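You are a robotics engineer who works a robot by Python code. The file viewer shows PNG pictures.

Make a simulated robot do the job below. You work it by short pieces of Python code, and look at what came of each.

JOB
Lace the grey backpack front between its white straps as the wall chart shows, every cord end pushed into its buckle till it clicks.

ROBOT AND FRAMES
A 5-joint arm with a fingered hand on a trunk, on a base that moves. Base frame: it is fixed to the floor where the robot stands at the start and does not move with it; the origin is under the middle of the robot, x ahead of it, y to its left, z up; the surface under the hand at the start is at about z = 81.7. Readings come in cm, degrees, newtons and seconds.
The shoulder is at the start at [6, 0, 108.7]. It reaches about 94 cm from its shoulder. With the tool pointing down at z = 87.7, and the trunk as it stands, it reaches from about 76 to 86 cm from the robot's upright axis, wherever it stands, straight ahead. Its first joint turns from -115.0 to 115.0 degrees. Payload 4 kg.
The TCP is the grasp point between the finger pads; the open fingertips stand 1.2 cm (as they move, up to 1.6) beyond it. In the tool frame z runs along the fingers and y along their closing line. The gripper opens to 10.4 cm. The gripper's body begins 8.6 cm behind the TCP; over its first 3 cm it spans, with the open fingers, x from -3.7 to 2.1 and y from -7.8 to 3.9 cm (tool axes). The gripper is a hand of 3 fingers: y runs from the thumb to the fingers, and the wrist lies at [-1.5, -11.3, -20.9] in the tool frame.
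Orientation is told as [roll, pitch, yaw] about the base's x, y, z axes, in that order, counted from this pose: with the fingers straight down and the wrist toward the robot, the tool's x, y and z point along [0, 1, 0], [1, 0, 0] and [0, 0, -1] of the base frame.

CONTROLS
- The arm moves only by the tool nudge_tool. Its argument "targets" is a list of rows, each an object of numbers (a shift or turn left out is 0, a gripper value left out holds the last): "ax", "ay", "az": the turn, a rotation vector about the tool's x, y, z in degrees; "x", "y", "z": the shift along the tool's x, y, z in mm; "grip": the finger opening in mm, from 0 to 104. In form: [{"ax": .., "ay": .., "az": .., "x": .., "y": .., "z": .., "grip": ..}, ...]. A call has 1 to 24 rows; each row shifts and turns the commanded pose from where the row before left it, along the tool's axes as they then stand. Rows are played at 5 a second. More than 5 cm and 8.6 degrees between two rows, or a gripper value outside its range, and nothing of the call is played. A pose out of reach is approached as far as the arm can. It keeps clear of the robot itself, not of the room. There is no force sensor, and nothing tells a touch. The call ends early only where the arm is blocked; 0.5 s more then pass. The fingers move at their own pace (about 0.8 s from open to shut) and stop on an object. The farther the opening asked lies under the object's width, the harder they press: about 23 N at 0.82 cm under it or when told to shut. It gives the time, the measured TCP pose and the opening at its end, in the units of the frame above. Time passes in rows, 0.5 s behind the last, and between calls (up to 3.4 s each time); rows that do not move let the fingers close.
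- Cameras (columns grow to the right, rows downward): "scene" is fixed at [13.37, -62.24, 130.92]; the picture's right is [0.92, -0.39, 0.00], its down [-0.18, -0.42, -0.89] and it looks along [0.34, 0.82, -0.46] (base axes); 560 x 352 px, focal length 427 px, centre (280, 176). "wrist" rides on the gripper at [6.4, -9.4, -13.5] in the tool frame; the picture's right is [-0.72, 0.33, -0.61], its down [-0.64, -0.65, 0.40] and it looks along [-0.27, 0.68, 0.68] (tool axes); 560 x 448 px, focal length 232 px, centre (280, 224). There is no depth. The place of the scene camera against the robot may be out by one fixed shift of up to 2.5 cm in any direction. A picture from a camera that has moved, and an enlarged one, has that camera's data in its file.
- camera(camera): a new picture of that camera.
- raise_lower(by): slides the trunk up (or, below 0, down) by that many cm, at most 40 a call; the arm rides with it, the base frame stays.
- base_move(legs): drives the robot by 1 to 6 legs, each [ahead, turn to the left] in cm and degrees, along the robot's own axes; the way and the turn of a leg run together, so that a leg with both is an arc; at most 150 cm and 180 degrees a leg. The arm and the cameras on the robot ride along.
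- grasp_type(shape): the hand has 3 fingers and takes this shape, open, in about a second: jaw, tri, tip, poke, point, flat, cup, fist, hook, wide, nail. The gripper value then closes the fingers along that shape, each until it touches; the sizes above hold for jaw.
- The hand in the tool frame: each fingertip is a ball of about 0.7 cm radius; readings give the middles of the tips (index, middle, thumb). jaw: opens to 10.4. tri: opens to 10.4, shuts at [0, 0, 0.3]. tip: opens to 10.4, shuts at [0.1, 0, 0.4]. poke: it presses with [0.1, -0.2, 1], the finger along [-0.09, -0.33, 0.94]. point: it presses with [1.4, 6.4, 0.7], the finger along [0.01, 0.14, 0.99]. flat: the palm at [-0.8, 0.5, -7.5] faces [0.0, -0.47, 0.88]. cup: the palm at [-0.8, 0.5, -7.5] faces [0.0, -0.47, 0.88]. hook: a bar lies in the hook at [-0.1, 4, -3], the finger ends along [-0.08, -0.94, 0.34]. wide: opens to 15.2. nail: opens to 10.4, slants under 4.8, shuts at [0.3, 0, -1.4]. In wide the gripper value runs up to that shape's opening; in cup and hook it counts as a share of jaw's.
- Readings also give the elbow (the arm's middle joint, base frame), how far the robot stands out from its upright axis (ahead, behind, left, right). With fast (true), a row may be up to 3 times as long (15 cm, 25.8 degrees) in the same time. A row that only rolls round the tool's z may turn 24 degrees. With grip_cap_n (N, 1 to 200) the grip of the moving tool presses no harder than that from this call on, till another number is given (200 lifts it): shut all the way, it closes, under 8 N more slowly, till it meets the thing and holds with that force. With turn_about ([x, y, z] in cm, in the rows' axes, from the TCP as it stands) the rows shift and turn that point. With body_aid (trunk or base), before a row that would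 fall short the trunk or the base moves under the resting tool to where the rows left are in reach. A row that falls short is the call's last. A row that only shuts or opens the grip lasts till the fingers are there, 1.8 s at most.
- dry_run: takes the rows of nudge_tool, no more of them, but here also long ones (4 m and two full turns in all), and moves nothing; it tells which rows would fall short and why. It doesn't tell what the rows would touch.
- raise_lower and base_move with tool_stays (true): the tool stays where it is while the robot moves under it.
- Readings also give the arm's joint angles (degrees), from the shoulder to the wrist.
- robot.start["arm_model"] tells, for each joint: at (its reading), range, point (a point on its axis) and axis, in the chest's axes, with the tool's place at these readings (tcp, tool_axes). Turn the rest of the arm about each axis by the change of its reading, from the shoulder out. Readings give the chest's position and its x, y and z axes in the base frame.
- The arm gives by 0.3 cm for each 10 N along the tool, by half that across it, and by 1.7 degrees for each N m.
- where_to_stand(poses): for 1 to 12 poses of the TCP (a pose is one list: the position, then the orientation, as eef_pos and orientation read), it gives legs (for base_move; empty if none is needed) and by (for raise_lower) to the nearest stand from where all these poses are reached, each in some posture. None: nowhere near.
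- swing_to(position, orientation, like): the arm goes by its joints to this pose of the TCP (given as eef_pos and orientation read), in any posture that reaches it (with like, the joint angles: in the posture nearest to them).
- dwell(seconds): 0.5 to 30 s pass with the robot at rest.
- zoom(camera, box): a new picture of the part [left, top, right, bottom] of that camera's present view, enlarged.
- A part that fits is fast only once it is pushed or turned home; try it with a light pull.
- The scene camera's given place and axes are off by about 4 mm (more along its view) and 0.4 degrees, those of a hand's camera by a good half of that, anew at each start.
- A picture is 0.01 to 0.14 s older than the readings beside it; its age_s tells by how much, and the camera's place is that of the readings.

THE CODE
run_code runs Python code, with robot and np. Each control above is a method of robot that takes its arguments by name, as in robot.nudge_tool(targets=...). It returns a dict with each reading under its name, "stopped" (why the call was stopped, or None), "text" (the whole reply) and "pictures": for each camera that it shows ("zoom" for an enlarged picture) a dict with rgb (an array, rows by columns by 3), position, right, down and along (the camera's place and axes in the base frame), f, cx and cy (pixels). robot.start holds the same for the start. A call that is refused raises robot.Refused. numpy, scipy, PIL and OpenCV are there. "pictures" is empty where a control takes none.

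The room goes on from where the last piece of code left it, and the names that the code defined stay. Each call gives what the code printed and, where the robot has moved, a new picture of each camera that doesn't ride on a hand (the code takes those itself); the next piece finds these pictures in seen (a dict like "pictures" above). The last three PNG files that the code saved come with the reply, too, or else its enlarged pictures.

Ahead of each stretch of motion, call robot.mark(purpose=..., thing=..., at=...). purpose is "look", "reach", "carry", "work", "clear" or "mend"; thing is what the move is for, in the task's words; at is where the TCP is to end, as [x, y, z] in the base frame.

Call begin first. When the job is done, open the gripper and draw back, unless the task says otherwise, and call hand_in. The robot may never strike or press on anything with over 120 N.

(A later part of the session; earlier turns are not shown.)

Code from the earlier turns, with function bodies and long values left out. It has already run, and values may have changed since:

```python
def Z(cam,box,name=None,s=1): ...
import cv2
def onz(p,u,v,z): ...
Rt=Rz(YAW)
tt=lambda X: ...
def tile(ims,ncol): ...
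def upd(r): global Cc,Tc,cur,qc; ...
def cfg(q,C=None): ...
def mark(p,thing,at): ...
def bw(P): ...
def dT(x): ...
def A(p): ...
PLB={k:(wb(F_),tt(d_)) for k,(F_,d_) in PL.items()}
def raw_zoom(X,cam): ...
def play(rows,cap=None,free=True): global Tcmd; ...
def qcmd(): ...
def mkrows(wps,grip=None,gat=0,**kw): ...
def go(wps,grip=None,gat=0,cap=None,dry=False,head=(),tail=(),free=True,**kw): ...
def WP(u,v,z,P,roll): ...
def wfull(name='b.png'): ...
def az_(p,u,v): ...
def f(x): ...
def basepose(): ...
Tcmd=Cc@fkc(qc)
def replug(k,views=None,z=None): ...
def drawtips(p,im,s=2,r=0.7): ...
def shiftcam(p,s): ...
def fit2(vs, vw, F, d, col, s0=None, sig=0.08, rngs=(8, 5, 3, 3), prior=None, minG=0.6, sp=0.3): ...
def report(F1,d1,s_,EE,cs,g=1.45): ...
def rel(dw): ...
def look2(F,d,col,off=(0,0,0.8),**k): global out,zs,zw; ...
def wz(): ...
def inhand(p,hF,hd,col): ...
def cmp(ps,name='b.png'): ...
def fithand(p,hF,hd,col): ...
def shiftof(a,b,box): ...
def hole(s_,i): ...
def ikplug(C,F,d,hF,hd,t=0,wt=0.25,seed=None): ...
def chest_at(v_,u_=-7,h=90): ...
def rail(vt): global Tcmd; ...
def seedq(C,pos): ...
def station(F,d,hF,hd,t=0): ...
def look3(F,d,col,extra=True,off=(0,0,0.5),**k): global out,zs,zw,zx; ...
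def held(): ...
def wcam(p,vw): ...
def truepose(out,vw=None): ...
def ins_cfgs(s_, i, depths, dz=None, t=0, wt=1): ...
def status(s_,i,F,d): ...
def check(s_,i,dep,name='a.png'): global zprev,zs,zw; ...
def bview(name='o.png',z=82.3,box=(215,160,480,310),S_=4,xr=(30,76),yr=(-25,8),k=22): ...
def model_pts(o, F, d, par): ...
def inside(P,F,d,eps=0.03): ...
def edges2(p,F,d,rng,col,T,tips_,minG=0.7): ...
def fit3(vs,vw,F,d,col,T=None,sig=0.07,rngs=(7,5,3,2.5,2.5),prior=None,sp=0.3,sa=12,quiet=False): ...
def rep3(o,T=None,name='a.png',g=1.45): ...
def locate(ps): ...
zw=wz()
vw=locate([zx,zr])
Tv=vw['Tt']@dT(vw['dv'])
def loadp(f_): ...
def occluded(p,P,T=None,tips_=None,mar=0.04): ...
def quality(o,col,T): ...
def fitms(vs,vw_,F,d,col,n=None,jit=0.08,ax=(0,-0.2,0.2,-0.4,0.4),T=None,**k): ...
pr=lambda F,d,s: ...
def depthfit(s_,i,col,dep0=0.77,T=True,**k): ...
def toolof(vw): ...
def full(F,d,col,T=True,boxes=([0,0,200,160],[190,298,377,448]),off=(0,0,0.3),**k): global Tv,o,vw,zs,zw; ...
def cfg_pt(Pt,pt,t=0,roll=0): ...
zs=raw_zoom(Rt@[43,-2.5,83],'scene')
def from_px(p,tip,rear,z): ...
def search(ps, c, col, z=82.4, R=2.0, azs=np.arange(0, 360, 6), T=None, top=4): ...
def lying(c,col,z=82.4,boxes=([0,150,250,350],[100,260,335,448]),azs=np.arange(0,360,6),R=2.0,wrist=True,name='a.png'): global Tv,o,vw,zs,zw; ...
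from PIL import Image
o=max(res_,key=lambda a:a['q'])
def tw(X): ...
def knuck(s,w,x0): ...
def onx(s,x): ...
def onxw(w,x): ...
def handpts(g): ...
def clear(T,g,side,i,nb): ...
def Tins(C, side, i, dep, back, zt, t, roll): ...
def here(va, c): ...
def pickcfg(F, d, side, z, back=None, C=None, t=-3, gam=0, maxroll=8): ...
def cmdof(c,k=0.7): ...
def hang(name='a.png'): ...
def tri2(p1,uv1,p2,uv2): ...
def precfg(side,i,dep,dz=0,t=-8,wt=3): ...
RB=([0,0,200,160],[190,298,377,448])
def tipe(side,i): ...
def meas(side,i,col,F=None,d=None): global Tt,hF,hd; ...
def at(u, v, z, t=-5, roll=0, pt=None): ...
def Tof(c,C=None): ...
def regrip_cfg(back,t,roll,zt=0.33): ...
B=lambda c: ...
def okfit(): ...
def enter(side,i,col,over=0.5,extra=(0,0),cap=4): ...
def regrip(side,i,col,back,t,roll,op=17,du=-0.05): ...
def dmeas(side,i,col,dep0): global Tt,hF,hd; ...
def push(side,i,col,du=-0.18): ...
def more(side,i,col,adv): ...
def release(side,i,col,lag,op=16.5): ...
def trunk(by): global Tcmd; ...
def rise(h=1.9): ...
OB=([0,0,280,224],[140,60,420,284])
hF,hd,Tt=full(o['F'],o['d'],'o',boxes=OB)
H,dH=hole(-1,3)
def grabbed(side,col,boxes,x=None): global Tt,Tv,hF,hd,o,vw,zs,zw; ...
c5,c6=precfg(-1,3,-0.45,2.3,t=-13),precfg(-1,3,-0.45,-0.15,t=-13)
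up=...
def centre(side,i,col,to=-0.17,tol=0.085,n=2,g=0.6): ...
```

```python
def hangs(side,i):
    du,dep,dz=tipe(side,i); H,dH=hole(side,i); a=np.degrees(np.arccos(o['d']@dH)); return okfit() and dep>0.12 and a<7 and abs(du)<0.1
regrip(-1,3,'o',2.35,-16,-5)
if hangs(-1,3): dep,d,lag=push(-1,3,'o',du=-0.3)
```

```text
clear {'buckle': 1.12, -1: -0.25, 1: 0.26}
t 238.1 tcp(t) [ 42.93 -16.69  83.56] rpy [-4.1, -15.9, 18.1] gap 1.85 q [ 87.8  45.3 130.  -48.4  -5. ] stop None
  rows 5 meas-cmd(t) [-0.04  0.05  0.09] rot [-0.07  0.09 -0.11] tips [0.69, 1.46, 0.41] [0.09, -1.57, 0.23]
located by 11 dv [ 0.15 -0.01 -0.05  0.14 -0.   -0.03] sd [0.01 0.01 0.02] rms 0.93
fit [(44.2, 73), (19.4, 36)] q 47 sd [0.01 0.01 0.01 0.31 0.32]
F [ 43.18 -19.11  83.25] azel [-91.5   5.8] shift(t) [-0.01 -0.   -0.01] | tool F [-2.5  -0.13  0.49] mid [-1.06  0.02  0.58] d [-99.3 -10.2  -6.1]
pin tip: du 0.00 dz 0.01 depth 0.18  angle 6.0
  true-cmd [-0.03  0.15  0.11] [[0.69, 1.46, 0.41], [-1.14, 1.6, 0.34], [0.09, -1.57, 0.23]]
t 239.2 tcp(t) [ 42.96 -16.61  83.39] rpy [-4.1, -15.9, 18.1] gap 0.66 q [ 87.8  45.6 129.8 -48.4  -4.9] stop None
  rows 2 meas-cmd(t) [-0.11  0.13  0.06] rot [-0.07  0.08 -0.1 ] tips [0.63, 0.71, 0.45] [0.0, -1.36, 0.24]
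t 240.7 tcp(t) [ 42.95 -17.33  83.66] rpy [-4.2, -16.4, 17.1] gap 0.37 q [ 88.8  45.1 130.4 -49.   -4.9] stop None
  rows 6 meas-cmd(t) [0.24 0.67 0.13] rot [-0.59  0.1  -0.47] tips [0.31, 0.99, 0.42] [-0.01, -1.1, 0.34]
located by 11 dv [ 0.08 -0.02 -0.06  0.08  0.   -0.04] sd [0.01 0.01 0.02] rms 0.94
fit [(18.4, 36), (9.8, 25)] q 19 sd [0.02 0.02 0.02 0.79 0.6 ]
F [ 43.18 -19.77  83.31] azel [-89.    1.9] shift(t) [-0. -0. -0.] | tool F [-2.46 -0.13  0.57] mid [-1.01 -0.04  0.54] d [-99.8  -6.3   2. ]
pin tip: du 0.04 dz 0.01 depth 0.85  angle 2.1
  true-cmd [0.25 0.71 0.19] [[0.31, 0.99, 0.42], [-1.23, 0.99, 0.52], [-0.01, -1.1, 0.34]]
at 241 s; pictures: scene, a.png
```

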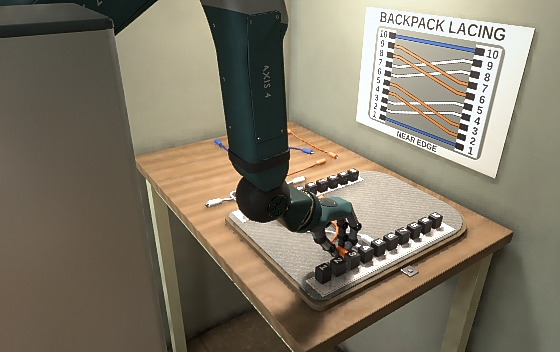

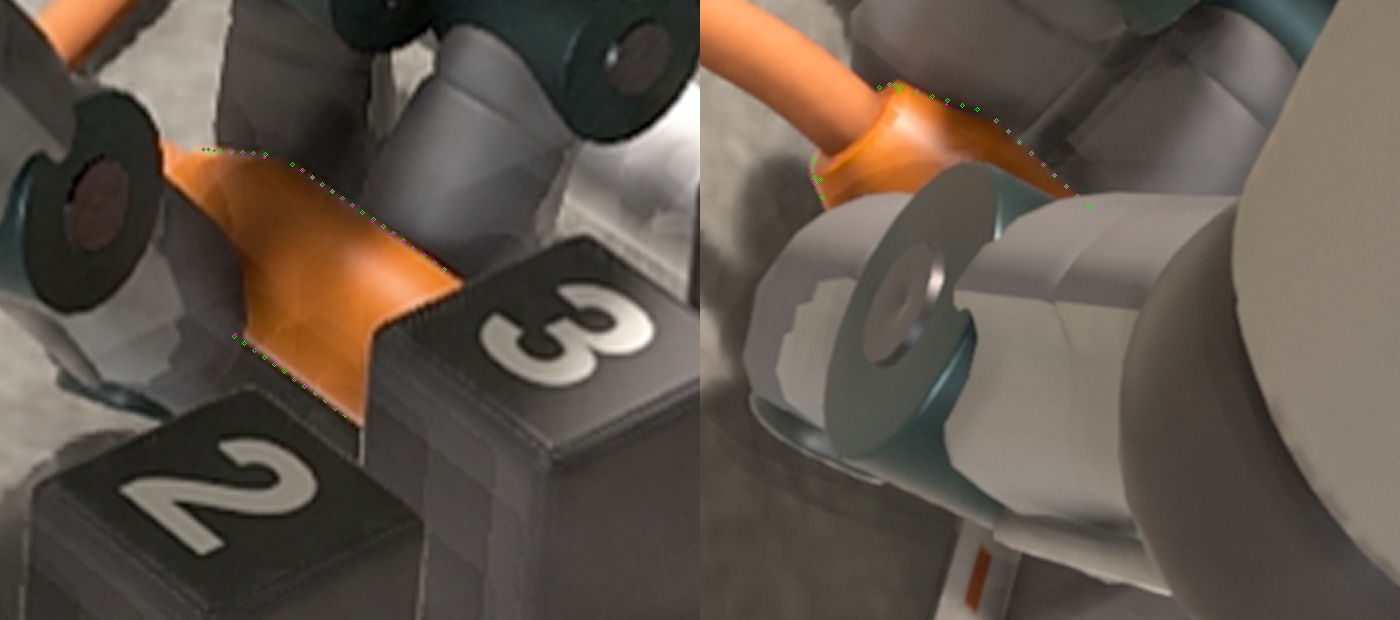

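```python
dep,d,lag=release(-1,3,'o',lag)
if dep>0.77:
    F,d=bw(PLB['omidR'][0]),Rt@PLB['omidR'][1]
    cp=pickcfg(F,d,-1,81.3,C=chest_at(11)); ch=cp.copy(); ch[2]=86.8
    mark('clear','orange cord end in R3',rise())
    c1=rise(2.2); c2=here(11,ch); c1b=(c1+c2)/2; c1b[2]=87.6
    r=go([c1,c1b,c2],grip=20,gat=1)
    mark('reach','orange cord for L4-R2',cp)
    rail(11)
    hF,hd,Tt=lying(F-1.3*d,'o',z=80.62,boxes=([100,150,350,350],[250,100,500,300]),azs=np.arange(-105,-75,4),R=0.8); bview('b.png')
```

```text
t 242.7 tcp(t) [ 42.84 -17.01  83.51] rpy [-4.1, -16.4, 17.6] gap 1.99 q [ 88.3  45.4 130.4 -49.2  -4.9] stop None
  rows 5 meas-cmd(t) [-0.    0.15 -0.02] rot [-0.57  0.16 -0.11] tips [0.64, 1.67, 0.35] [0.0, -1.67, 0.35]
located by 11 dv [ 0.16 -0.01 -0.03  0.11 -0.01 -0.04] sd [0.01 0.01 0.02] rms 0.92
fit [(23.0, 40), (16.0, 38)] q 27 sd [0.02 0.01 0.02 0.59 0.56]
F [ 43.16 -19.74  83.27] azel [-88.5   3.6] shift(t) [-0.01 -0.   -0.01] | tool F [-2.73 -0.08  0.5 ] mid [-1.29 -0.    0.52] d [-99.9  -5.3  -0.9]
pin tip: du 0.03 dz 0.00 depth 0.82  angle 3.9
  true-cmd [0.03 0.16 0.06] [[0.64, 1.67, 0.35], [-1.15, 1.55, 0.4], [0.0, -1.67, 0.35]]
pick roll 0 in-hand yaw -2.7 err 0.00
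t 244.5 tcp(t) [ 57.15 -14.1   86.8 ] rpy [0.0, -3.0, 15.5] gap 2.14 q [86.3 49.2 95.  -4.3 -0.1] stop None
  rows 7 meas-cmd(t) [0.18 0.09 0.01] rot [-0.02  0.01 -0.08] tips [0.66, 1.77, 0.39] [-0.09, -1.82, 0.31]
base [-7.12 11.6  90.65] asked 11 0.3 meas-cmd [0.02 0.11 0.25]
t 246.9 tcp(t) [56.69 24.05 86.92] rpy [-0.1, -3.2, 16.4] gap 2.14 q [86.3 49.2 95.2 -4.6 -0.1] stop None
located by 5 dv [-0.03 -0.03  0.02  0.03 -0.03  0.06] sd [0.06 0.07 0.05] rms 0.43
fit [(67.1, 115), (55.1, 99)]
F [56.88 20.7  80.65] azel [-89.   -0.1] shift(t) [ 0.   -0.02 -0.09] | tool F [-3.31 -0.56  6.11] mid [-1.87 -0.47  6.11] d [-99.8  -5.7  -0.1]
at 247 s; pictures: scene, a.png, b.png
```

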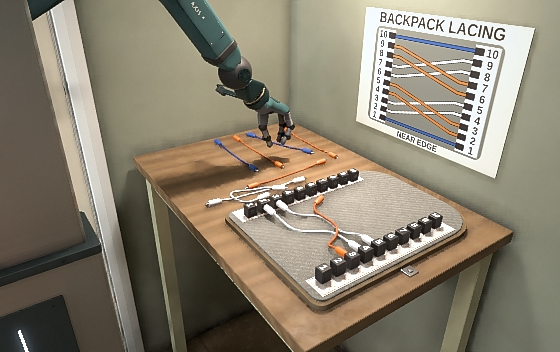

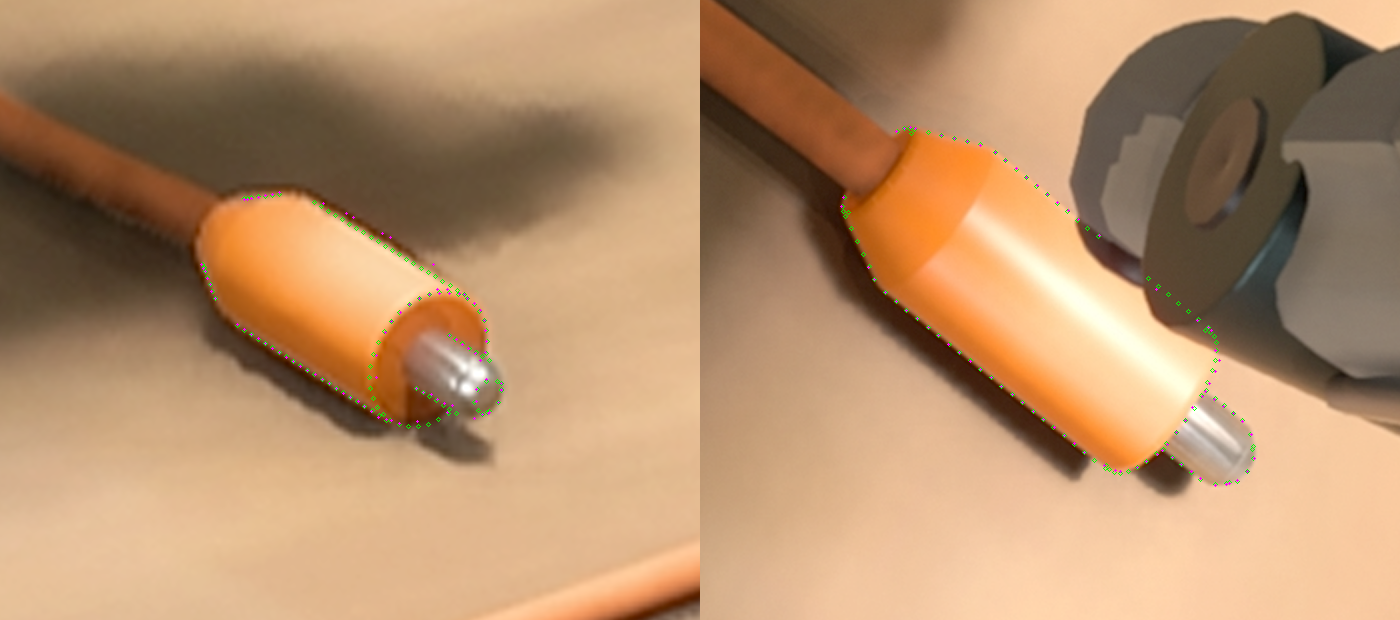

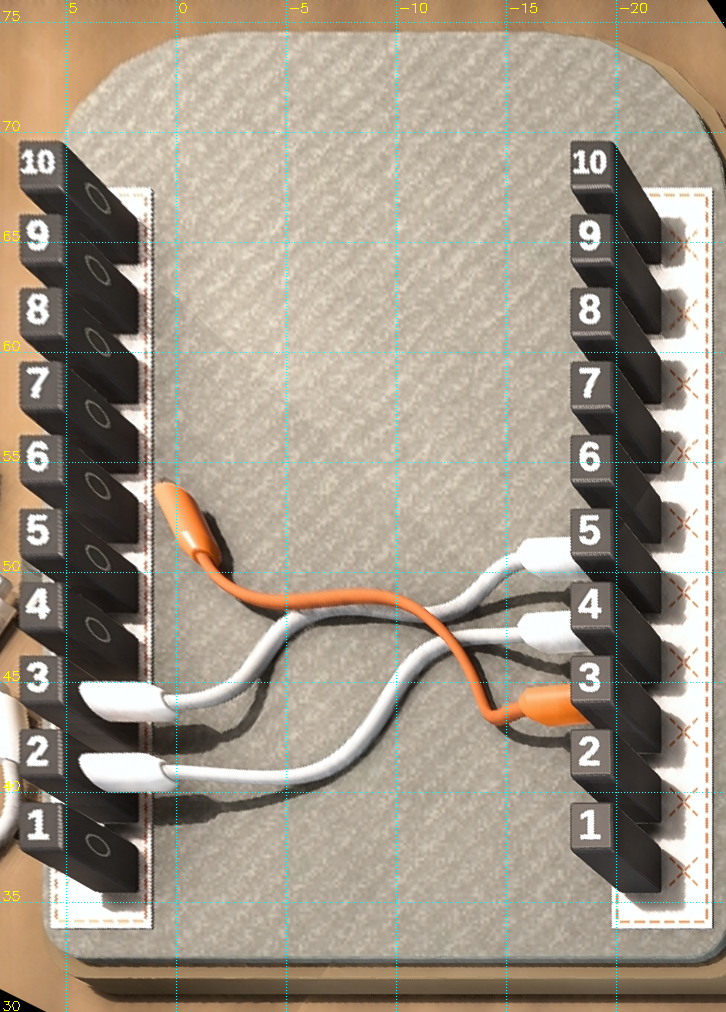

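```python
TB=([100,150,350,350],[250,100,500,300])
def down(side,col,boxes,zs_,back=None,du=0,op=None,maxroll=4):
    global hF,hd,Tt
    cp=pickcfg(o['F'],o['d'],side,zs_,back=back,maxroll=maxroll); cp[:3]+=Rt@[du,0,0]; c=cmdof(cp,0.6); c[2]=zs_; cm=c.copy(); cm[2]+=1.6
    go([cm,c],step=1.8,free=False,grip=op)
    hF,hd,Tt=full(o['F'],o['d'],col,boxes=boxes); print(tt(Tt[:3,3]),tt(Tcmd[:3,3]),cur['fingertips'])
def close(side,col,boxes,cap=2.5):
    mid=hF-1.45*hd; x0=(-1.7 if side<0 else 1.25); e=np.array([hF[0]-x0,mid[1],0]); e=np.where(np.abs(e)>0.17,e,0)*0.7; dz=-max(0,mid[2]-0.7)
    if np.abs(e).max()>0 or dz<-0.05: go([rel(Tt[:3,:3]@e+[0,0,dz])],step=0.6,ease=False,free=False,tail=[dict(grip=0)],cap=cap)
    else: play([dict(grip=0)],cap=cap,free=False)
    grabbed(side,col,boxes,hF[0]-e[0])
down(-1,'o',TB,81.2,back=1.7)
if okfit() and abs((hF-1.45*hd)[1])<0.4: close(-1,'o',TB)
```

```text
pick roll 0 in-hand yaw -1.9 err 0.00
t 248.4 tcp(t) [56.96 22.42 81.29] rpy [-0.2, -3.0, 15.0] gap 2.15 q [87.8 56.4 92.7 -9.1 -0.3] stop None
  rows 5 meas-cmd(t) [0.25 0.05 0.09] rot [-0.02 -0.21 -0.22] tips [0.66, 1.77, 0.39] [-0.09, -1.82, 0.31]
located by 8 dv [ 0.03  0.01 -0.09 -0.13  0.04 -0.05] sd [0.04 0.05 0.05] rms 0.55
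fit [(52.3, 106), (31.1, 60)] q 59 sd [0.02 0.04 0.02 0.36 0.36]
F [56.88 20.68 80.63] azel [-88.2  -0.4] shift(t) [ 0.02 -0.    0.01] | tool F [-1.71 -0.09  0.72] mid [-0.26 -0.06  0.71] d [-100.    -2.4    1. ]
[56.84 22.39 81.36] [56.71 22.37 81.2 ] [[0.66, 1.77, 0.39], [-1.07, 1.66, 0.44], [-0.09, -1.82, 0.31]]
t 249.5 tcp(t) [56.98 22.43 81.3 ] rpy [-0.2, -3.0, 15.0] gap 1.04 q [87.8 56.4 92.6 -9.1 -0.3] stop None
  rows 1 meas-cmd(t) [0.27 0.05 0.1 ] rot [-0.02 -0.21 -0.22] tips [0.61, 1.21, 0.37] [-0.03, -1.31, 0.34]
located by 8 dv [ 0.04  0.01 -0.09 -0.13  0.05 -0.04] sd [0.04 0.05 0.05] rms 0.47
fit [(51.4, 101), (17.7, 43)] q 47 sd [0.02 0.05 0.03 0.56 0.53]
fit [(51.0, 101), (17.8, 43)] q 47 sd [0.02 0.05 0.03 0.63 0.59]
fit [(50.3, 100), (16.9, 43)] q 46 sd [0.02 0.05 0.03 0.62 0.57]
F [56.92 20.7  80.63] azel [-87.8  -0.3] shift(t) [-0.    0.02  0.01] | tool F [-1.73 -0.05  0.74] mid [-0.28 -0.02  0.73] d [-100.    -1.7    0.8]
[56.84 22.42 81.37] [56.71 22.37 81.2 ] [[0.61, 1.21, 0.37], [-1.1, 1.09, 0.29], [-0.03, -1.31, 0.34]]
at 249 s; pictures: scene, a.png
```

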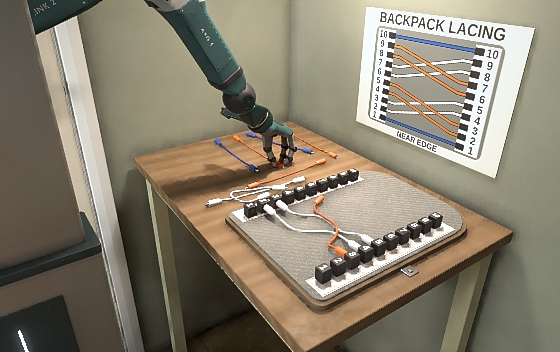

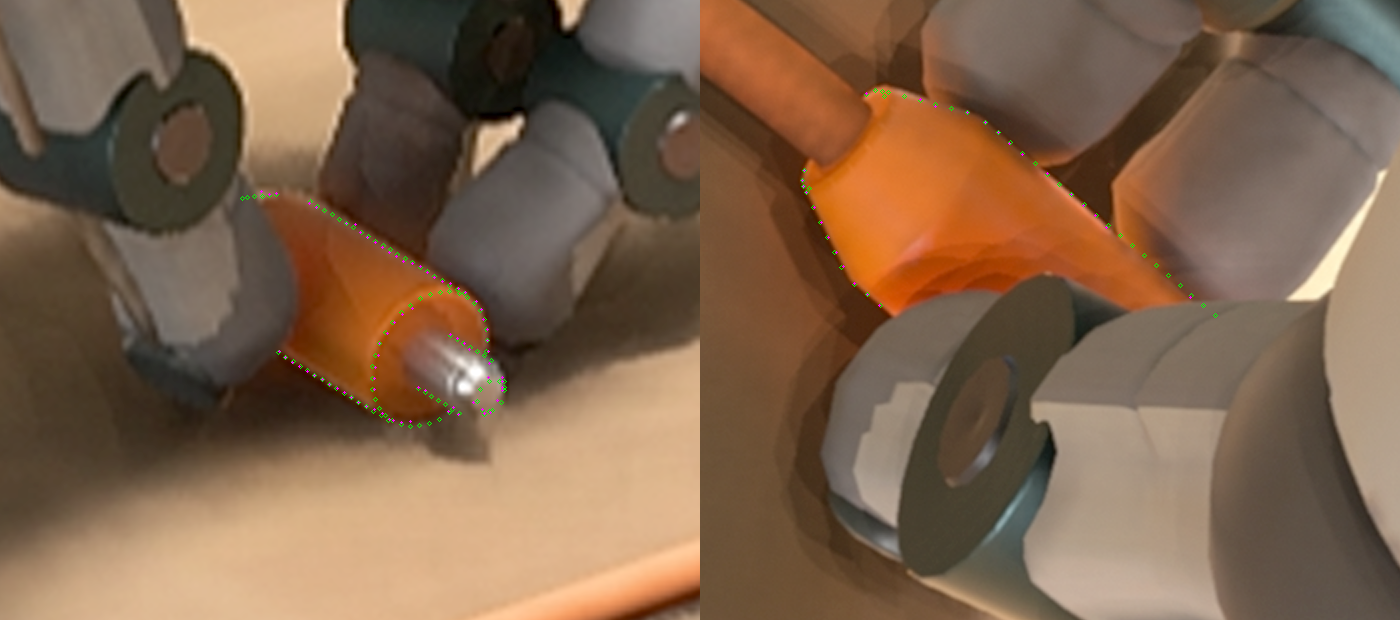

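```python
def lift_rail(side,i,hover,purp,t=-13,zmid=97):
    H,dH=hole(side,i); va,m=station(H+(0.17-.88)*dH,dH,hF,hd,t=t); print(va,m)
    ctop=here(va,WP(*hover,109.3,140,0))
    c0=cfg(qcmd()); c1=c0.copy(); c1[2]+=3; c2=(c0+ctop)/2; c2[:2]=c0[:2]+0.8*(ctop[:2]-c0[:2]); c2[2]=zmid
    mark('carry',purp,H-2.8*dH+[0,0,0.7])
    go([c1,c2,ctop],step=3.0,free=False); rail(va-0.3)
lift_rail(-1,2,(55.1,-6.8),'orange cord for L4-R2')
h1,h2=hang()
```

```text
-25.035602363209858 0.026592147102156113
t 252.4 tcp(t) [ 54.77  30.63 109.31] rpy [-0.1, -3.3, 22.4] gap 0.87 q [80.2 25.5 93.5 20.6 -0.2] stop None
  rows 12 meas-cmd(t) [0.   0.08 0.02] rot [-0.31 -0.09 -0.12] tips [0.61, 1.08, 0.38] [-0.03, -1.31, 0.34]
base [ -7.17 -24.68  89.18] asked -25.3 -0.9 meas-cmd [ 0.2  -0.03 -0.28]
t 255.0 tcp(t) [ 55.36  -7.37 109.22] rpy [-0.1, -3.4, 21.0] gap 0.83 q [80.2 25.5 93.6 20.6 -0.2] stop None
at 257 s; pictures: scene, a.png
```

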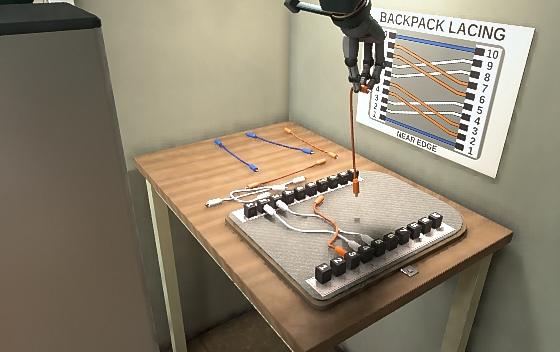

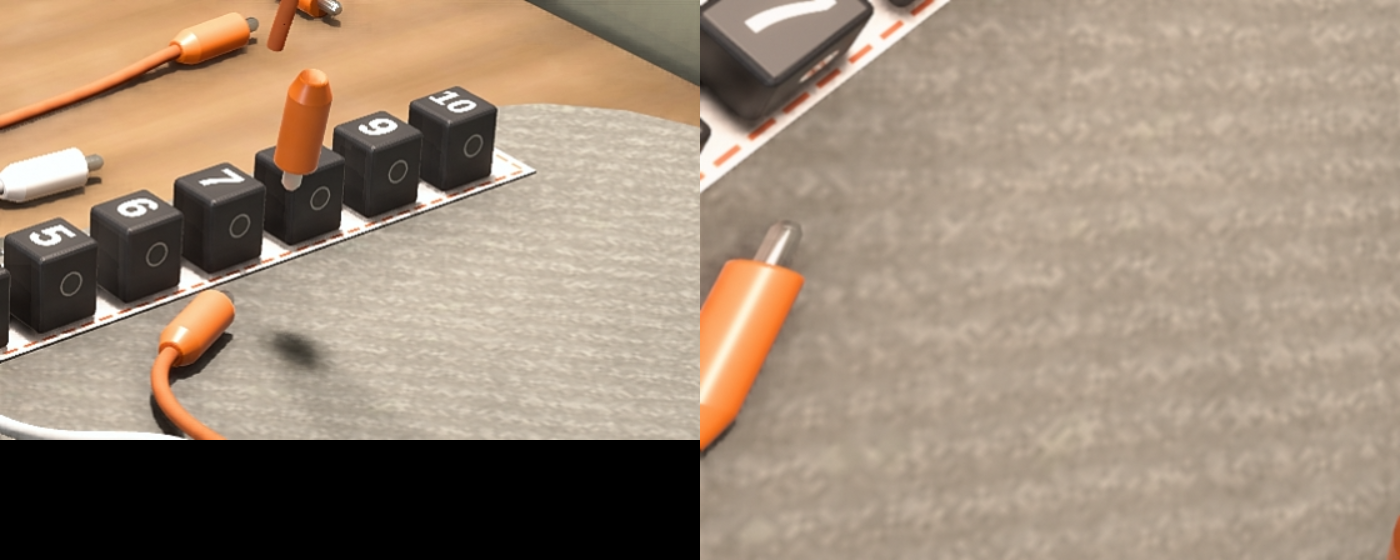

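```python
ims=[]
for k in range(8):
    r_=robot.zoom(camera='scene',box=[310,140,400,215]); p_=r_['pictures']['zoom']; ims.append(cv2.resize(p_['rgb'],None,fx=0.6,fy=0.6)); print(r_.get('time_s'),p_.get('age_s'))
Image.fromarray(tile(ims,4)).save('a.png')
```

```text
None 0.032
None 0.032
None 0.032
None 0.032
None 0.032
None 0.032
None 0.032
None 0.032
at 259 s; pictures: a.png
```

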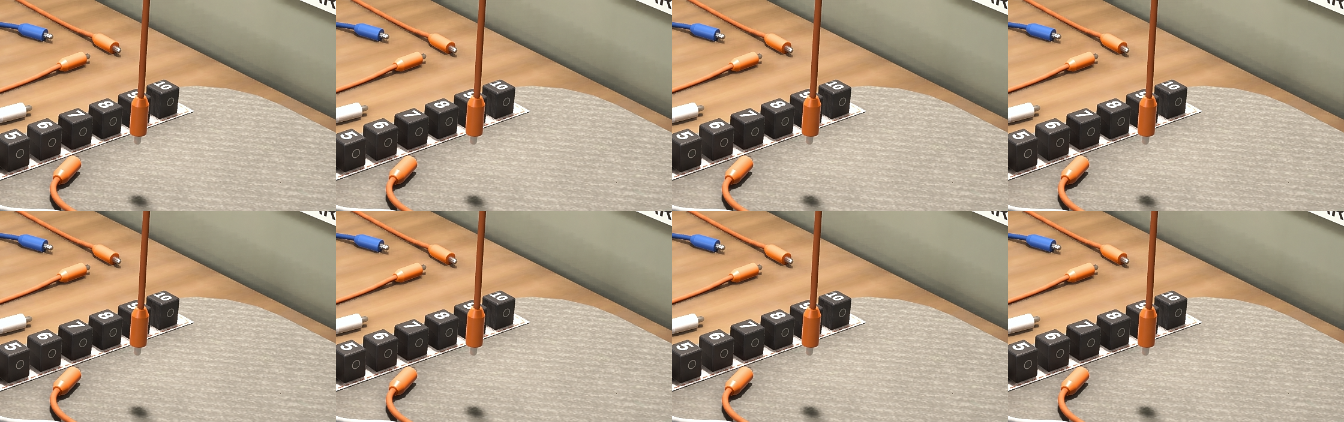

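```python
p=A(p_); print(p_['rgb'].shape, tt(onz(p,137/0.6,143/0.6,86.4)))
c5,c6=precfg(-1,2,-0.45,2.3,t=-13),precfg(-1,2,-0.45,-0.15,t=-13); print(precfg.m,tt(c6[:3]),c6[3:])
r=go([WP(55.3,-7.2,105.6,140,0),WP(56,-13,101,139,0),WP(55.8,-17.3,95.5,137,0),WP(49.5,-17.8,90.3,134,c6[4]/2),c5,c6],step=2.3)
meas(-1,2,'o'); wfull('b.png')
```

```text
(352, 560, 3) [54.48 -5.68 86.4 ]
0.17861547402336533 [ 39.79 -16.74  83.89] [129.98  -1.07]
t 263.5 tcp(t) [ 40.16 -16.55  83.73] rpy [-0.9, -13.2, 13.4] gap 0.83 q [ 88.7  42.8 134.4 -47.5  -1.1] stop None
  rows 19 meas-cmd(t) [ 0.37  0.19 -0.16] rot [-0.2  -0.08 -0.06] tips [0.54, 1.13, 0.38] [-0.09, -1.32, 0.3]
located by 10 dv [-0.    0.12 -0.04  0.03  0.05 -0.02] sd [0.01 0.01 0.02] rms 0.82
fit [(41.3, 76), (20.9, 40)] q 45 sd [0.01 0.02 0.02 0.53 0.48]
F [ 40.17 -18.26  83.  ] azel [-90.4  -1.4] shift(t) [-0.  0. -0.] | tool F [-1.74 -0.17  0.85] mid [-0.29 -0.12  0.8 ] d [-99.9  -3.8   3.2]
pin tip: du 0.21 dz -0.35 depth -0.66  angle 1.5
  true-cmd [ 0.2   0.17 -0.  ] [[0.54, 1.13, 0.38], [-1.08, 0.98, 0.39], [-0.09, -1.32, 0.3]]
at 264 s; pictures: scene, a.png, b.png
```

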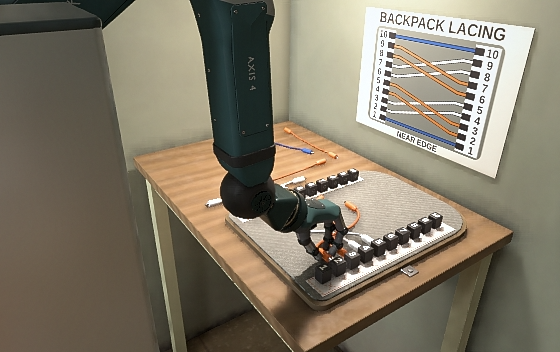

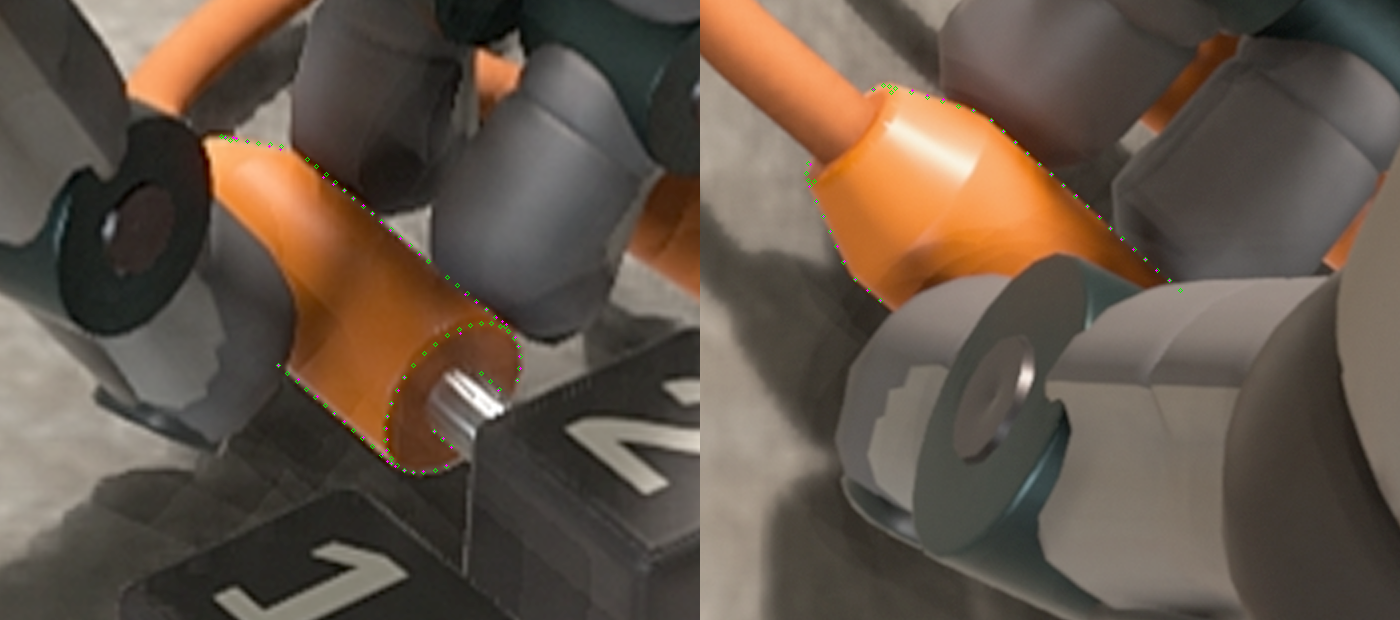

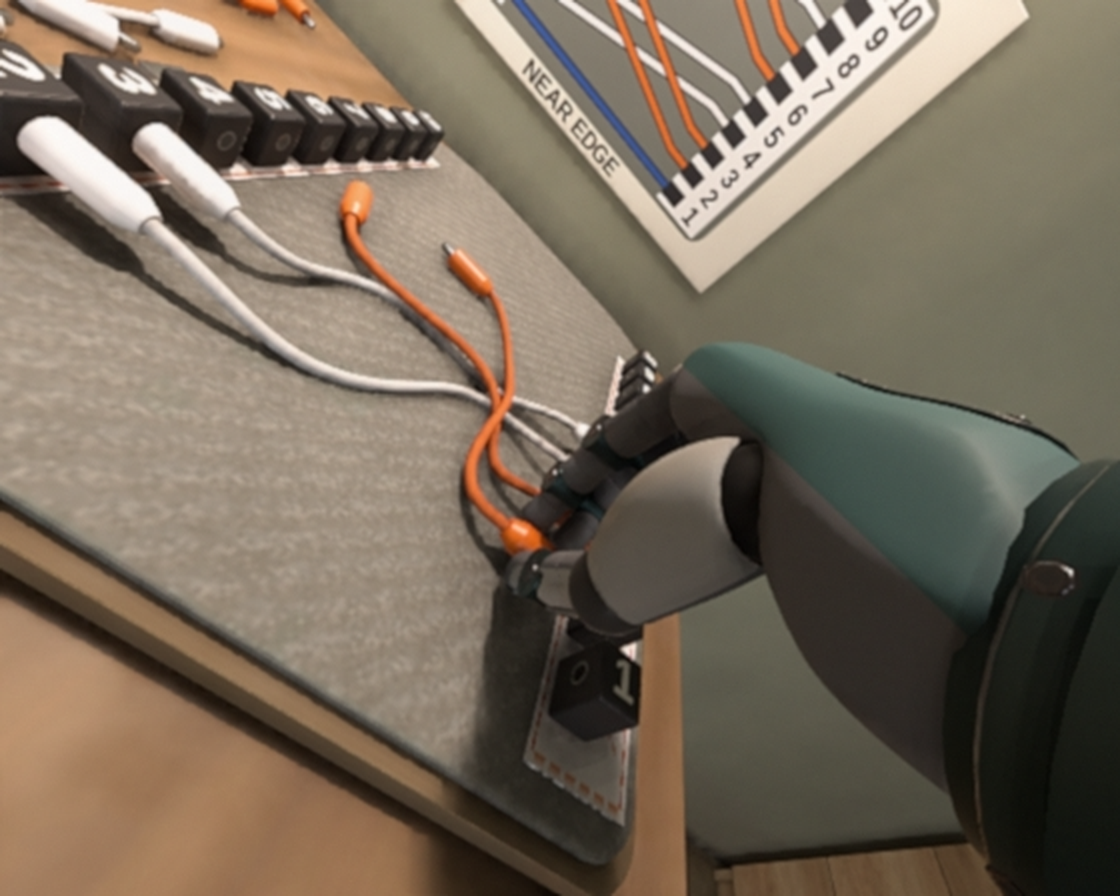

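```python
mark('work','orange cord end into buckle R2',rel(Rt@[-0.2,-1.4,0]))
if centre(-1,2,'o',tol=0.07): enter(-1,2,'o',over=0.36)
```

```text
t 264.3 tcp(t) [ 40.02 -16.98  84.02] rpy [-0.9, -13.3, 12.8] gap 0.83 q [ 89.2  42.3 134.7 -47.3  -1.2] stop None
  rows 2 meas-cmd(t) [ 0.24  0.15 -0.05] rot [-0.26  0.05 -0.13] tips [0.54, 1.13, 0.38] [-0.09, -1.32, 0.3]
located by 10 dv [ 0.05  0.08 -0.11 -0.01  0.07 -0.07] sd [0.01 0.01 0.02] rms 0.85
fit [(30.3, 65), (23.3, 42)] q 38 sd [0.01 0.02 0.02 0.6  0.5 ]
F [ 40.11 -18.73  83.21] azel [-89.7  -2.8] shift(t) [-0.  0. -0.] | tool F [-1.72 -0.17  0.86] mid [-0.27 -0.14  0.77] d [-99.8  -2.4   6. ]
pin tip: du 0.16 dz -0.16 depth -0.19  angle 2.8
  true-cmd [ 0.27  0.13 -0.  ] [[0.54, 1.13, 0.38], [-1.08, 0.98, 0.39], [-0.09, -1.32, 0.3]]
t 264.7 tcp(t) [ 39.91 -17.1   84.12] rpy [-0.9, -13.3, 12.8] gap 0.83 q [ 89.3  42.3 134.9 -47.5  -1.2] stop None
  rows 1 meas-cmd(t) [ 0.2   0.06 -0.03] rot [-0.26  0.05 -0.15] tips [0.54, 1.13, 0.38] [-0.09, -1.32, 0.3]
located by 10 dv [-0.07  0.04 -0.17  0.1   0.09  0.02] sd [0.01 0.01 0.02] rms 0.92
fit [(34.0, 63), (23.7, 42)] q 42 sd [0.01 0.02 0.02 0.59 0.48]
F [ 40.   -18.77  83.21] azel [-90.3  -2.3] shift(t) [-0. -0. -0.] | tool F [-1.73 -0.17  0.86] mid [-0.28 -0.12  0.79] d [-99.8  -3.    5.1]
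pin tip: du 0.04 dz -0.15 depth -0.15  angle 2.3
  true-cmd [ 0.24  0.12 -0.08] [[0.54, 1.13, 0.38], [-1.08, 0.98, 0.39], [-0.09, -1.32, 0.3]]
at 265 s; pictures: scene, a.png
```

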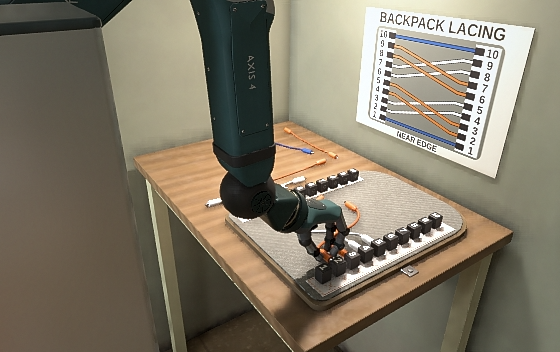

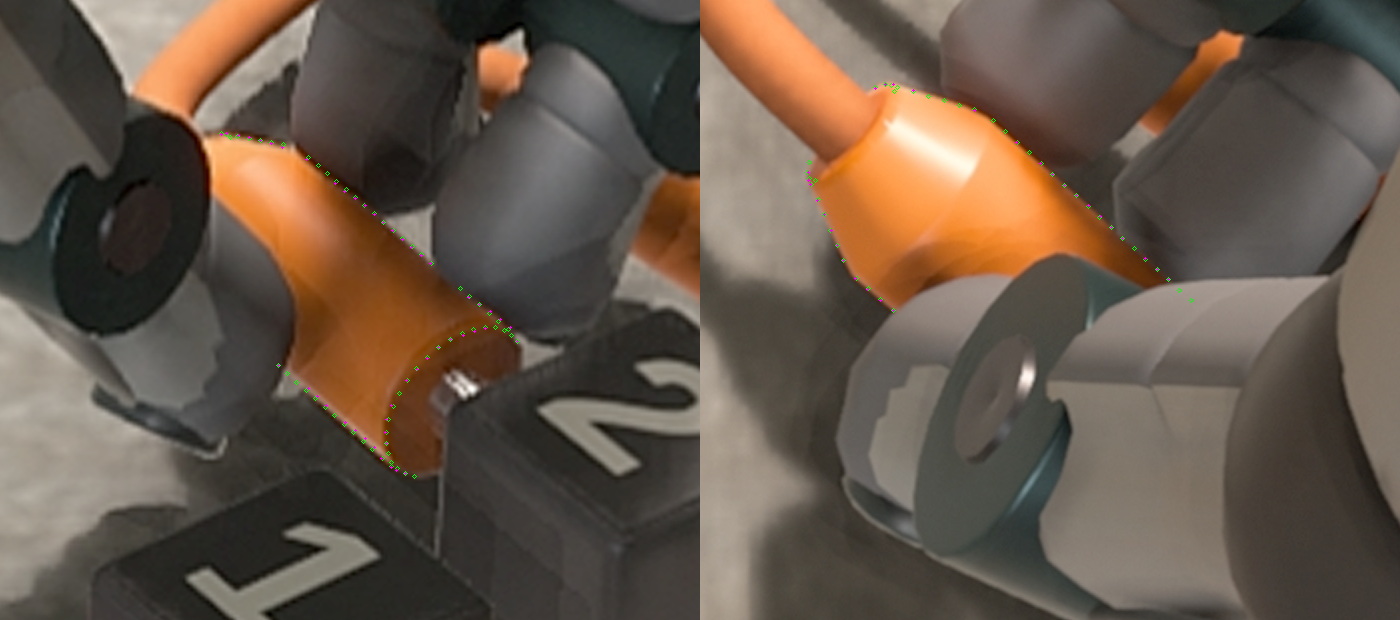

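```python
if centre(-1,2,'o',tol=0.07,g=0.85): enter(-1,2,'o',over=0.36)
```

```text
t 265.2 tcp(t) [ 39.75 -16.99  84.14] rpy [-0.9, -13.3, 12.8] gap 0.83 q [ 89.2  42.1 135.  -47.5  -1.2] stop None
  rows 1 meas-cmd(t) [ 0.07  0.14 -0.12] rot [-0.26  0.05 -0.12] tips [0.54, 1.13, 0.38] [-0.09, -1.32, 0.3]
located by 10 dv [ 0.04  0.04 -0.1   0.17  0.02  0.02] sd [0.01 0.01 0.02] rms 0.89
fit [(34.2, 68), (21.8, 42)] q 39 sd [0.01 0.02 0.02 0.58 0.51]
F [ 39.91 -18.74  83.33] azel [-90.9  -1.7] shift(t) [0.01 0.   0.  ] | tool F [-1.73 -0.18  0.84] mid [-0.29 -0.13  0.78] d [-99.9  -3.8   3.6]
pin tip: du -0.06 dz -0.02 depth -0.18  angle 1.9
  true-cmd [ 0.18  0.13 -0.09] [[0.54, 1.13, 0.38], [-1.08, 0.98, 0.39], [-0.09, -1.32, 0.3]]
t 265.7 tcp(t) [ 39.86 -17.04  84.15] rpy [-0.9, -13.3, 12.8] gap 0.83 q [ 89.3  42.1 134.9 -47.4  -1.2] stop None
  rows 1 meas-cmd(t) [ 0.1   0.1  -0.11] rot [-0.26  0.05 -0.13] tips [0.54, 1.13, 0.38] [-0.09, -1.32, 0.3]
located by 10 dv [ 0.05  0.07 -0.11  0.08  0.08 -0.09] sd [0.01 0.01 0.02] rms 0.91
fit [(29.8, 63), (21.2, 42)] q 35 sd [0.01 0.02 0.02 0.66 0.57]
F [ 40.02 -18.79  83.3 ] azel [-90.6  -1.9] shift(t) [-0. -0. -0.] | tool F [-1.74 -0.16  0.87] mid [-0.29 -0.11  0.81] d [-99.9  -3.4   4.2]
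pin tip: du 0.06 dz -0.05 depth -0.13  angle 2.0
  true-cmd [ 0.2  0.1 -0.1] [[0.54, 1.13, 0.38], [-1.08, 0.98, 0.39], [-0.09, -1.32, 0.3]]
t 266.6 tcp(t) [ 39.88 -17.5   84.15] rpy [-0.9, -13.3, 12.4] gap 0.76 q [ 89.8  42.  135.1 -47.4  -1.2] stop None
  rows 3 meas-cmd(t) [ 0.19  0.13 -0.12] rot [-0.26  0.1  -0.33] tips [0.62, 1.13, 0.39] [0.1, -1.16, 0.31]
located by 10 dv [ 0.09  0.05 -0.05  0.13  0.05 -0.08] sd [0.01 0.01 0.02] rms 0.86
fit [(30.6, 58), (15.1, 32)] q 32 sd [0.01 0.02 0.02 0.72 0.53]
F [ 40.   -19.04  83.36] azel [-90.   -3.5] shift(t) [-0.01  0.   -0.  ] | tool F [-1.61 -0.12  0.9 ] mid [-0.16 -0.09  0.8 ] d [-99.7  -2.1   7.5]
pin tip: du 0.04 dz -0.02 depth 0.12  angle 3.5
  true-cmd [ 0.2   0.21 -0.03] [[0.62, 1.13, 0.39], [-1.08, 0.98, 0.39], [0.1, -1.16, 0.31]]
at 267 s; pictures: scene, a.png
```

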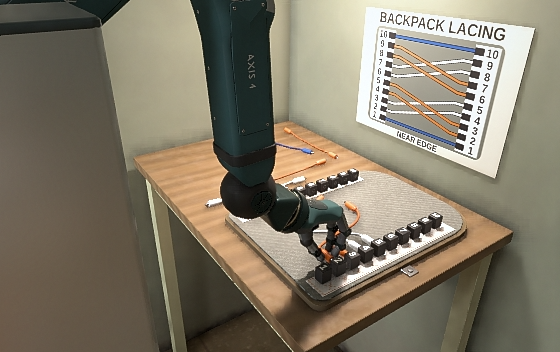

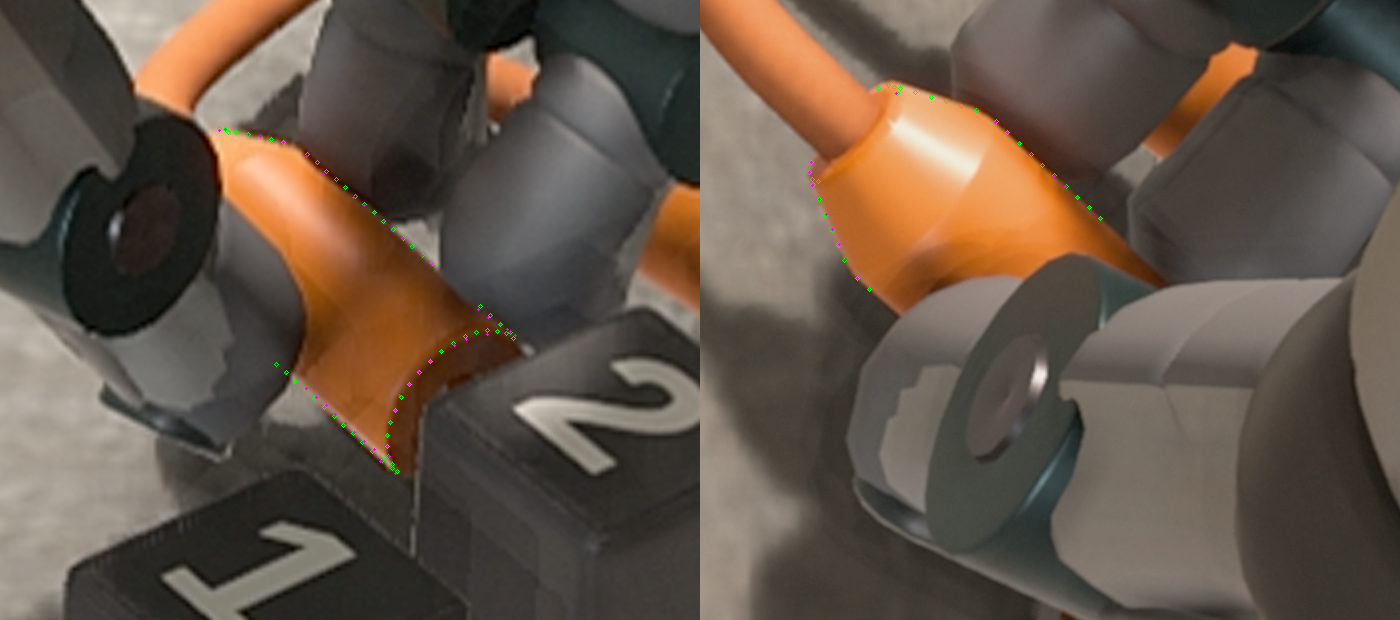

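```python
def nose(side,i,col,adv=0.16):
    H,dH=hole(side,i); d=tt(o['d'])
    go([rel(Rt@[d[0]*1.0,side*adv,d[2]*1.0])],step=0.3,ease=False,free=False); meas(side,i,col,H+(0.17-.88)*dH,o['d'])
nose(-1,2,'o')
if okfit() and tipe(-1,2)[1]>0.145:
    regrip(-1,2,'o',2.3,-16,-5)
    if hangs(-1,2): dep,d,lag=push(-1,2,'o',du=-0.28)
```

```text
t 267.3 tcp(t) [ 39.82 -17.57  84.1 ] rpy [-0.9, -13.5, 12.2] gap 0.76 q [ 89.9  42.1 135.  -47.5  -1.2] stop None
  rows 1 meas-cmd(t) [ 0.12  0.21 -0.11] rot [-0.47  0.12 -0.34] tips [0.62, 1.13, 0.39] [0.1, -1.16, 0.31]
located by 10 dv [-0.09  0.02 -0.06  0.09  0.01 -0.01] sd [0.01 0.01 0.02] rms 0.82
fit [(28.2, 53), (17.9, 34)] q 33 sd [0.01 0.02 0.02 0.69 0.49]
F [ 40.   -19.09  83.32] azel [-90.4  -1.6] shift(t) [-0.  0. -0.] | tool F [-1.55 -0.12  0.86] mid [-0.11 -0.09  0.8 ] d [-99.9  -2.    4.2]
pin tip: du 0.04 dz -0.03 depth 0.17  angle 1.7
  true-cmd [ 0.22  0.26 -0.05] [[0.62, 1.13, 0.39], [-1.08, 0.98, 0.39], [0.1, -1.16, 0.31]]
clear {'buckle': 1.07, -1: -0.14, 1: 0.31}
t 269.5 tcp(t) [ 39.88 -16.91  83.52] rpy [-4.3, -16.2, 16.9] gap 1.65 q [ 88.6  44.7 135.3 -53.3  -5.3] stop None
  rows 5 meas-cmd(t) [ 0.15 -0.14 -0.18] rot [-0.38 -0.04 -0.29] tips [0.55, 1.51, 0.42] [0.13, -1.73, 0.38]
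located by 8 dv [-0.   -0.01 -0.03  0.11  0.08  0.01] sd [0.01 0.01 0.02] rms 0.71
fit [(46.8, 73), (20.8, 45)] q 50 sd [0.01 0.02 0.02 0.31 0.3 ]
F [ 40.02 -19.1   83.28] azel [-92.4   2.2] shift(t) [-0.  0. -0.] | tool F [-2.32 -0.2   0.37] mid [-0.88 -0.04  0.37] d [-99.4 -11.3   0.2]
pin tip: du 0.03 dz -0.01 depth 0.18  angle 3.3
  true-cmd [ 0.22  0.01 -0.18] [[0.55, 1.51, 0.42], [-1.12, 1.56, 0.43], [0.13, -1.73, 0.38]]
t 270.6 tcp(t) [ 40.03 -16.74  83.58] rpy [-4.3, -16.1, 16.7] gap 0.78 q [ 88.6  44.5 135.3 -53.   -5.2] stop None
  rows 2 meas-cmd(t) [ 0.28  0.04 -0.12] rot [-0.26 -0.12 -0.08] tips [0.61, 1.07, 0.41] [-0.02, -1.17, 0.3]
t 272.3 tcp(t) [ 39.72 -17.61  83.69] rpy [-4.2, -16.2, 15.5] gap 0.71 q [ 89.7  44.3 135.9 -53.6  -5. ] stop None
  rows 6 meas-cmd(t) [ 0.33  0.42 -0.09] rot [-0.39  0.08 -0.41] tips [0.48, 1.03, 0.43] [-0.05, -1.01, 0.27]
located by 7 dv [ 0.02  0.08 -0.05  0.06  0.01 -0.01] sd [0.01 0.01 0.02] rms 0.76
fit [(19.1, 32), (15.0, 29)] q 25 sd [0.02 0.02 0.02 0.8  0.62]
F [ 39.97 -19.79  83.34] azel [-88.5  -0.9] shift(t) [0.01 0.   0.  ] | tool F [-2.26 -0.03  0.53] mid [-0.81  0.03  0.42] d [-99.6  -4.2   7.7]
pin tip: du 0.04 dz 0.00 depth 0.87  angle 1.8
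  true-cmd [ 0.36  0.52 -0.08] [[0.48, 1.03, 0.43], [-1.11, 1.0, 0.44], [-0.05, -1.01, 0.27]]
at 272 s; pictures: scene, a.png
```

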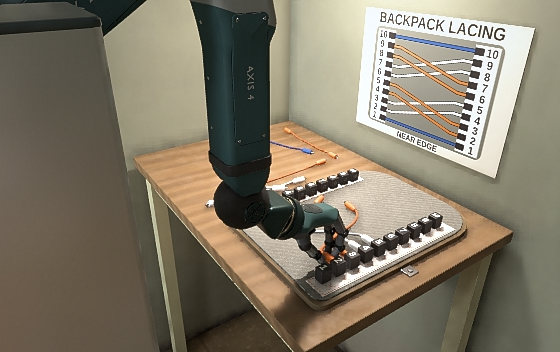

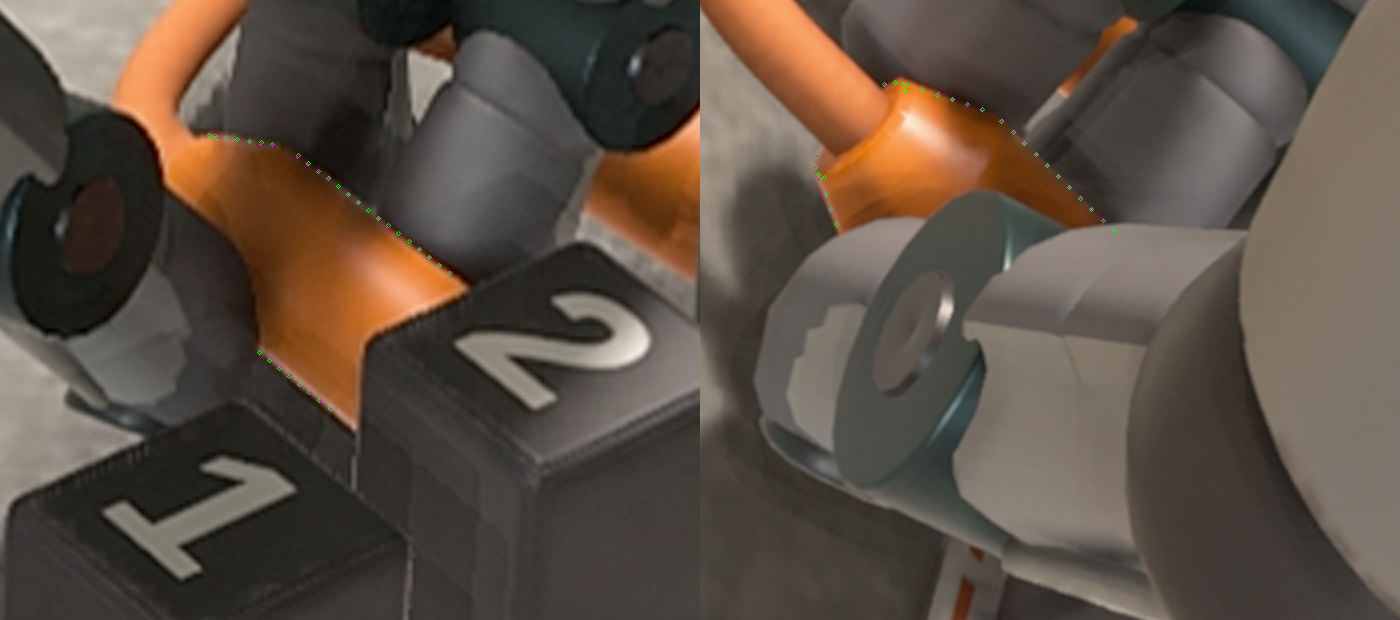

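```python
dep,d,lag=release(-1,2,'o',lag)
_=lying(Rt@np.array([54.3,-6.3,82.4]),'o',z=82.41,boxes=RB,azs=np.arange(60,135,5),R=2.0,name='b.png'); Ff,df=o['F'].copy(),o['d'].copy()
```

```text
t 274.0 tcp(t) [ 39.77 -17.4   83.64] rpy [-4.2, -16.2, 15.9] gap 1.71 q [ 89.4  44.4 135.6 -53.3  -5. ] stop None
  rows 4 meas-cmd(t) [ 0.21  0.   -0.14] rot [-0.37  0.02 -0.09] tips [0.66, 1.59, 0.35] [-0.09, -1.6, 0.27]
located by 6 dv [-0.13  0.15 -0.09  0.05  0.02 -0.  ] sd [0.01 0.01 0.02] rms 0.80
fit [(25.1, 47), (21.0, 42)] q 33 sd [0.02 0.02 0.02 0.59 0.53]
F [ 39.98 -19.76  83.33] azel [-89.9   0.1] shift(t) [0.01 0.01 0.01] | tool F [-2.41 -0.13  0.49] mid [-0.97 -0.04  0.42] d [-99.6  -6.7   5.1]
pin tip: du 0.03 dz 0.00 depth 0.84  angle 0.1
  true-cmd [ 0.28  0.07 -0.11] [[0.66, 1.59, 0.35], [-1.11, 1.72, 0.33], [-0.09, -1.6, 0.27]]
located by 6 dv [-0.13  0.15 -0.09  0.04  0.02 -0.01] sd [0.01 0.01 0.02] rms 0.80
fit [(63.3, 92), (56.5, 102)]
F [56.15 -5.15 82.42] azel [83.3  0.5] shift(t) [ 0.02 -0.01  0.01] | tool F [11.41 16.09  5.16] mid [ 9.98 15.82  5.2 ] d [98.3 18.1 -2.7]
at 274 s; pictures: scene, a.png, b.png
```

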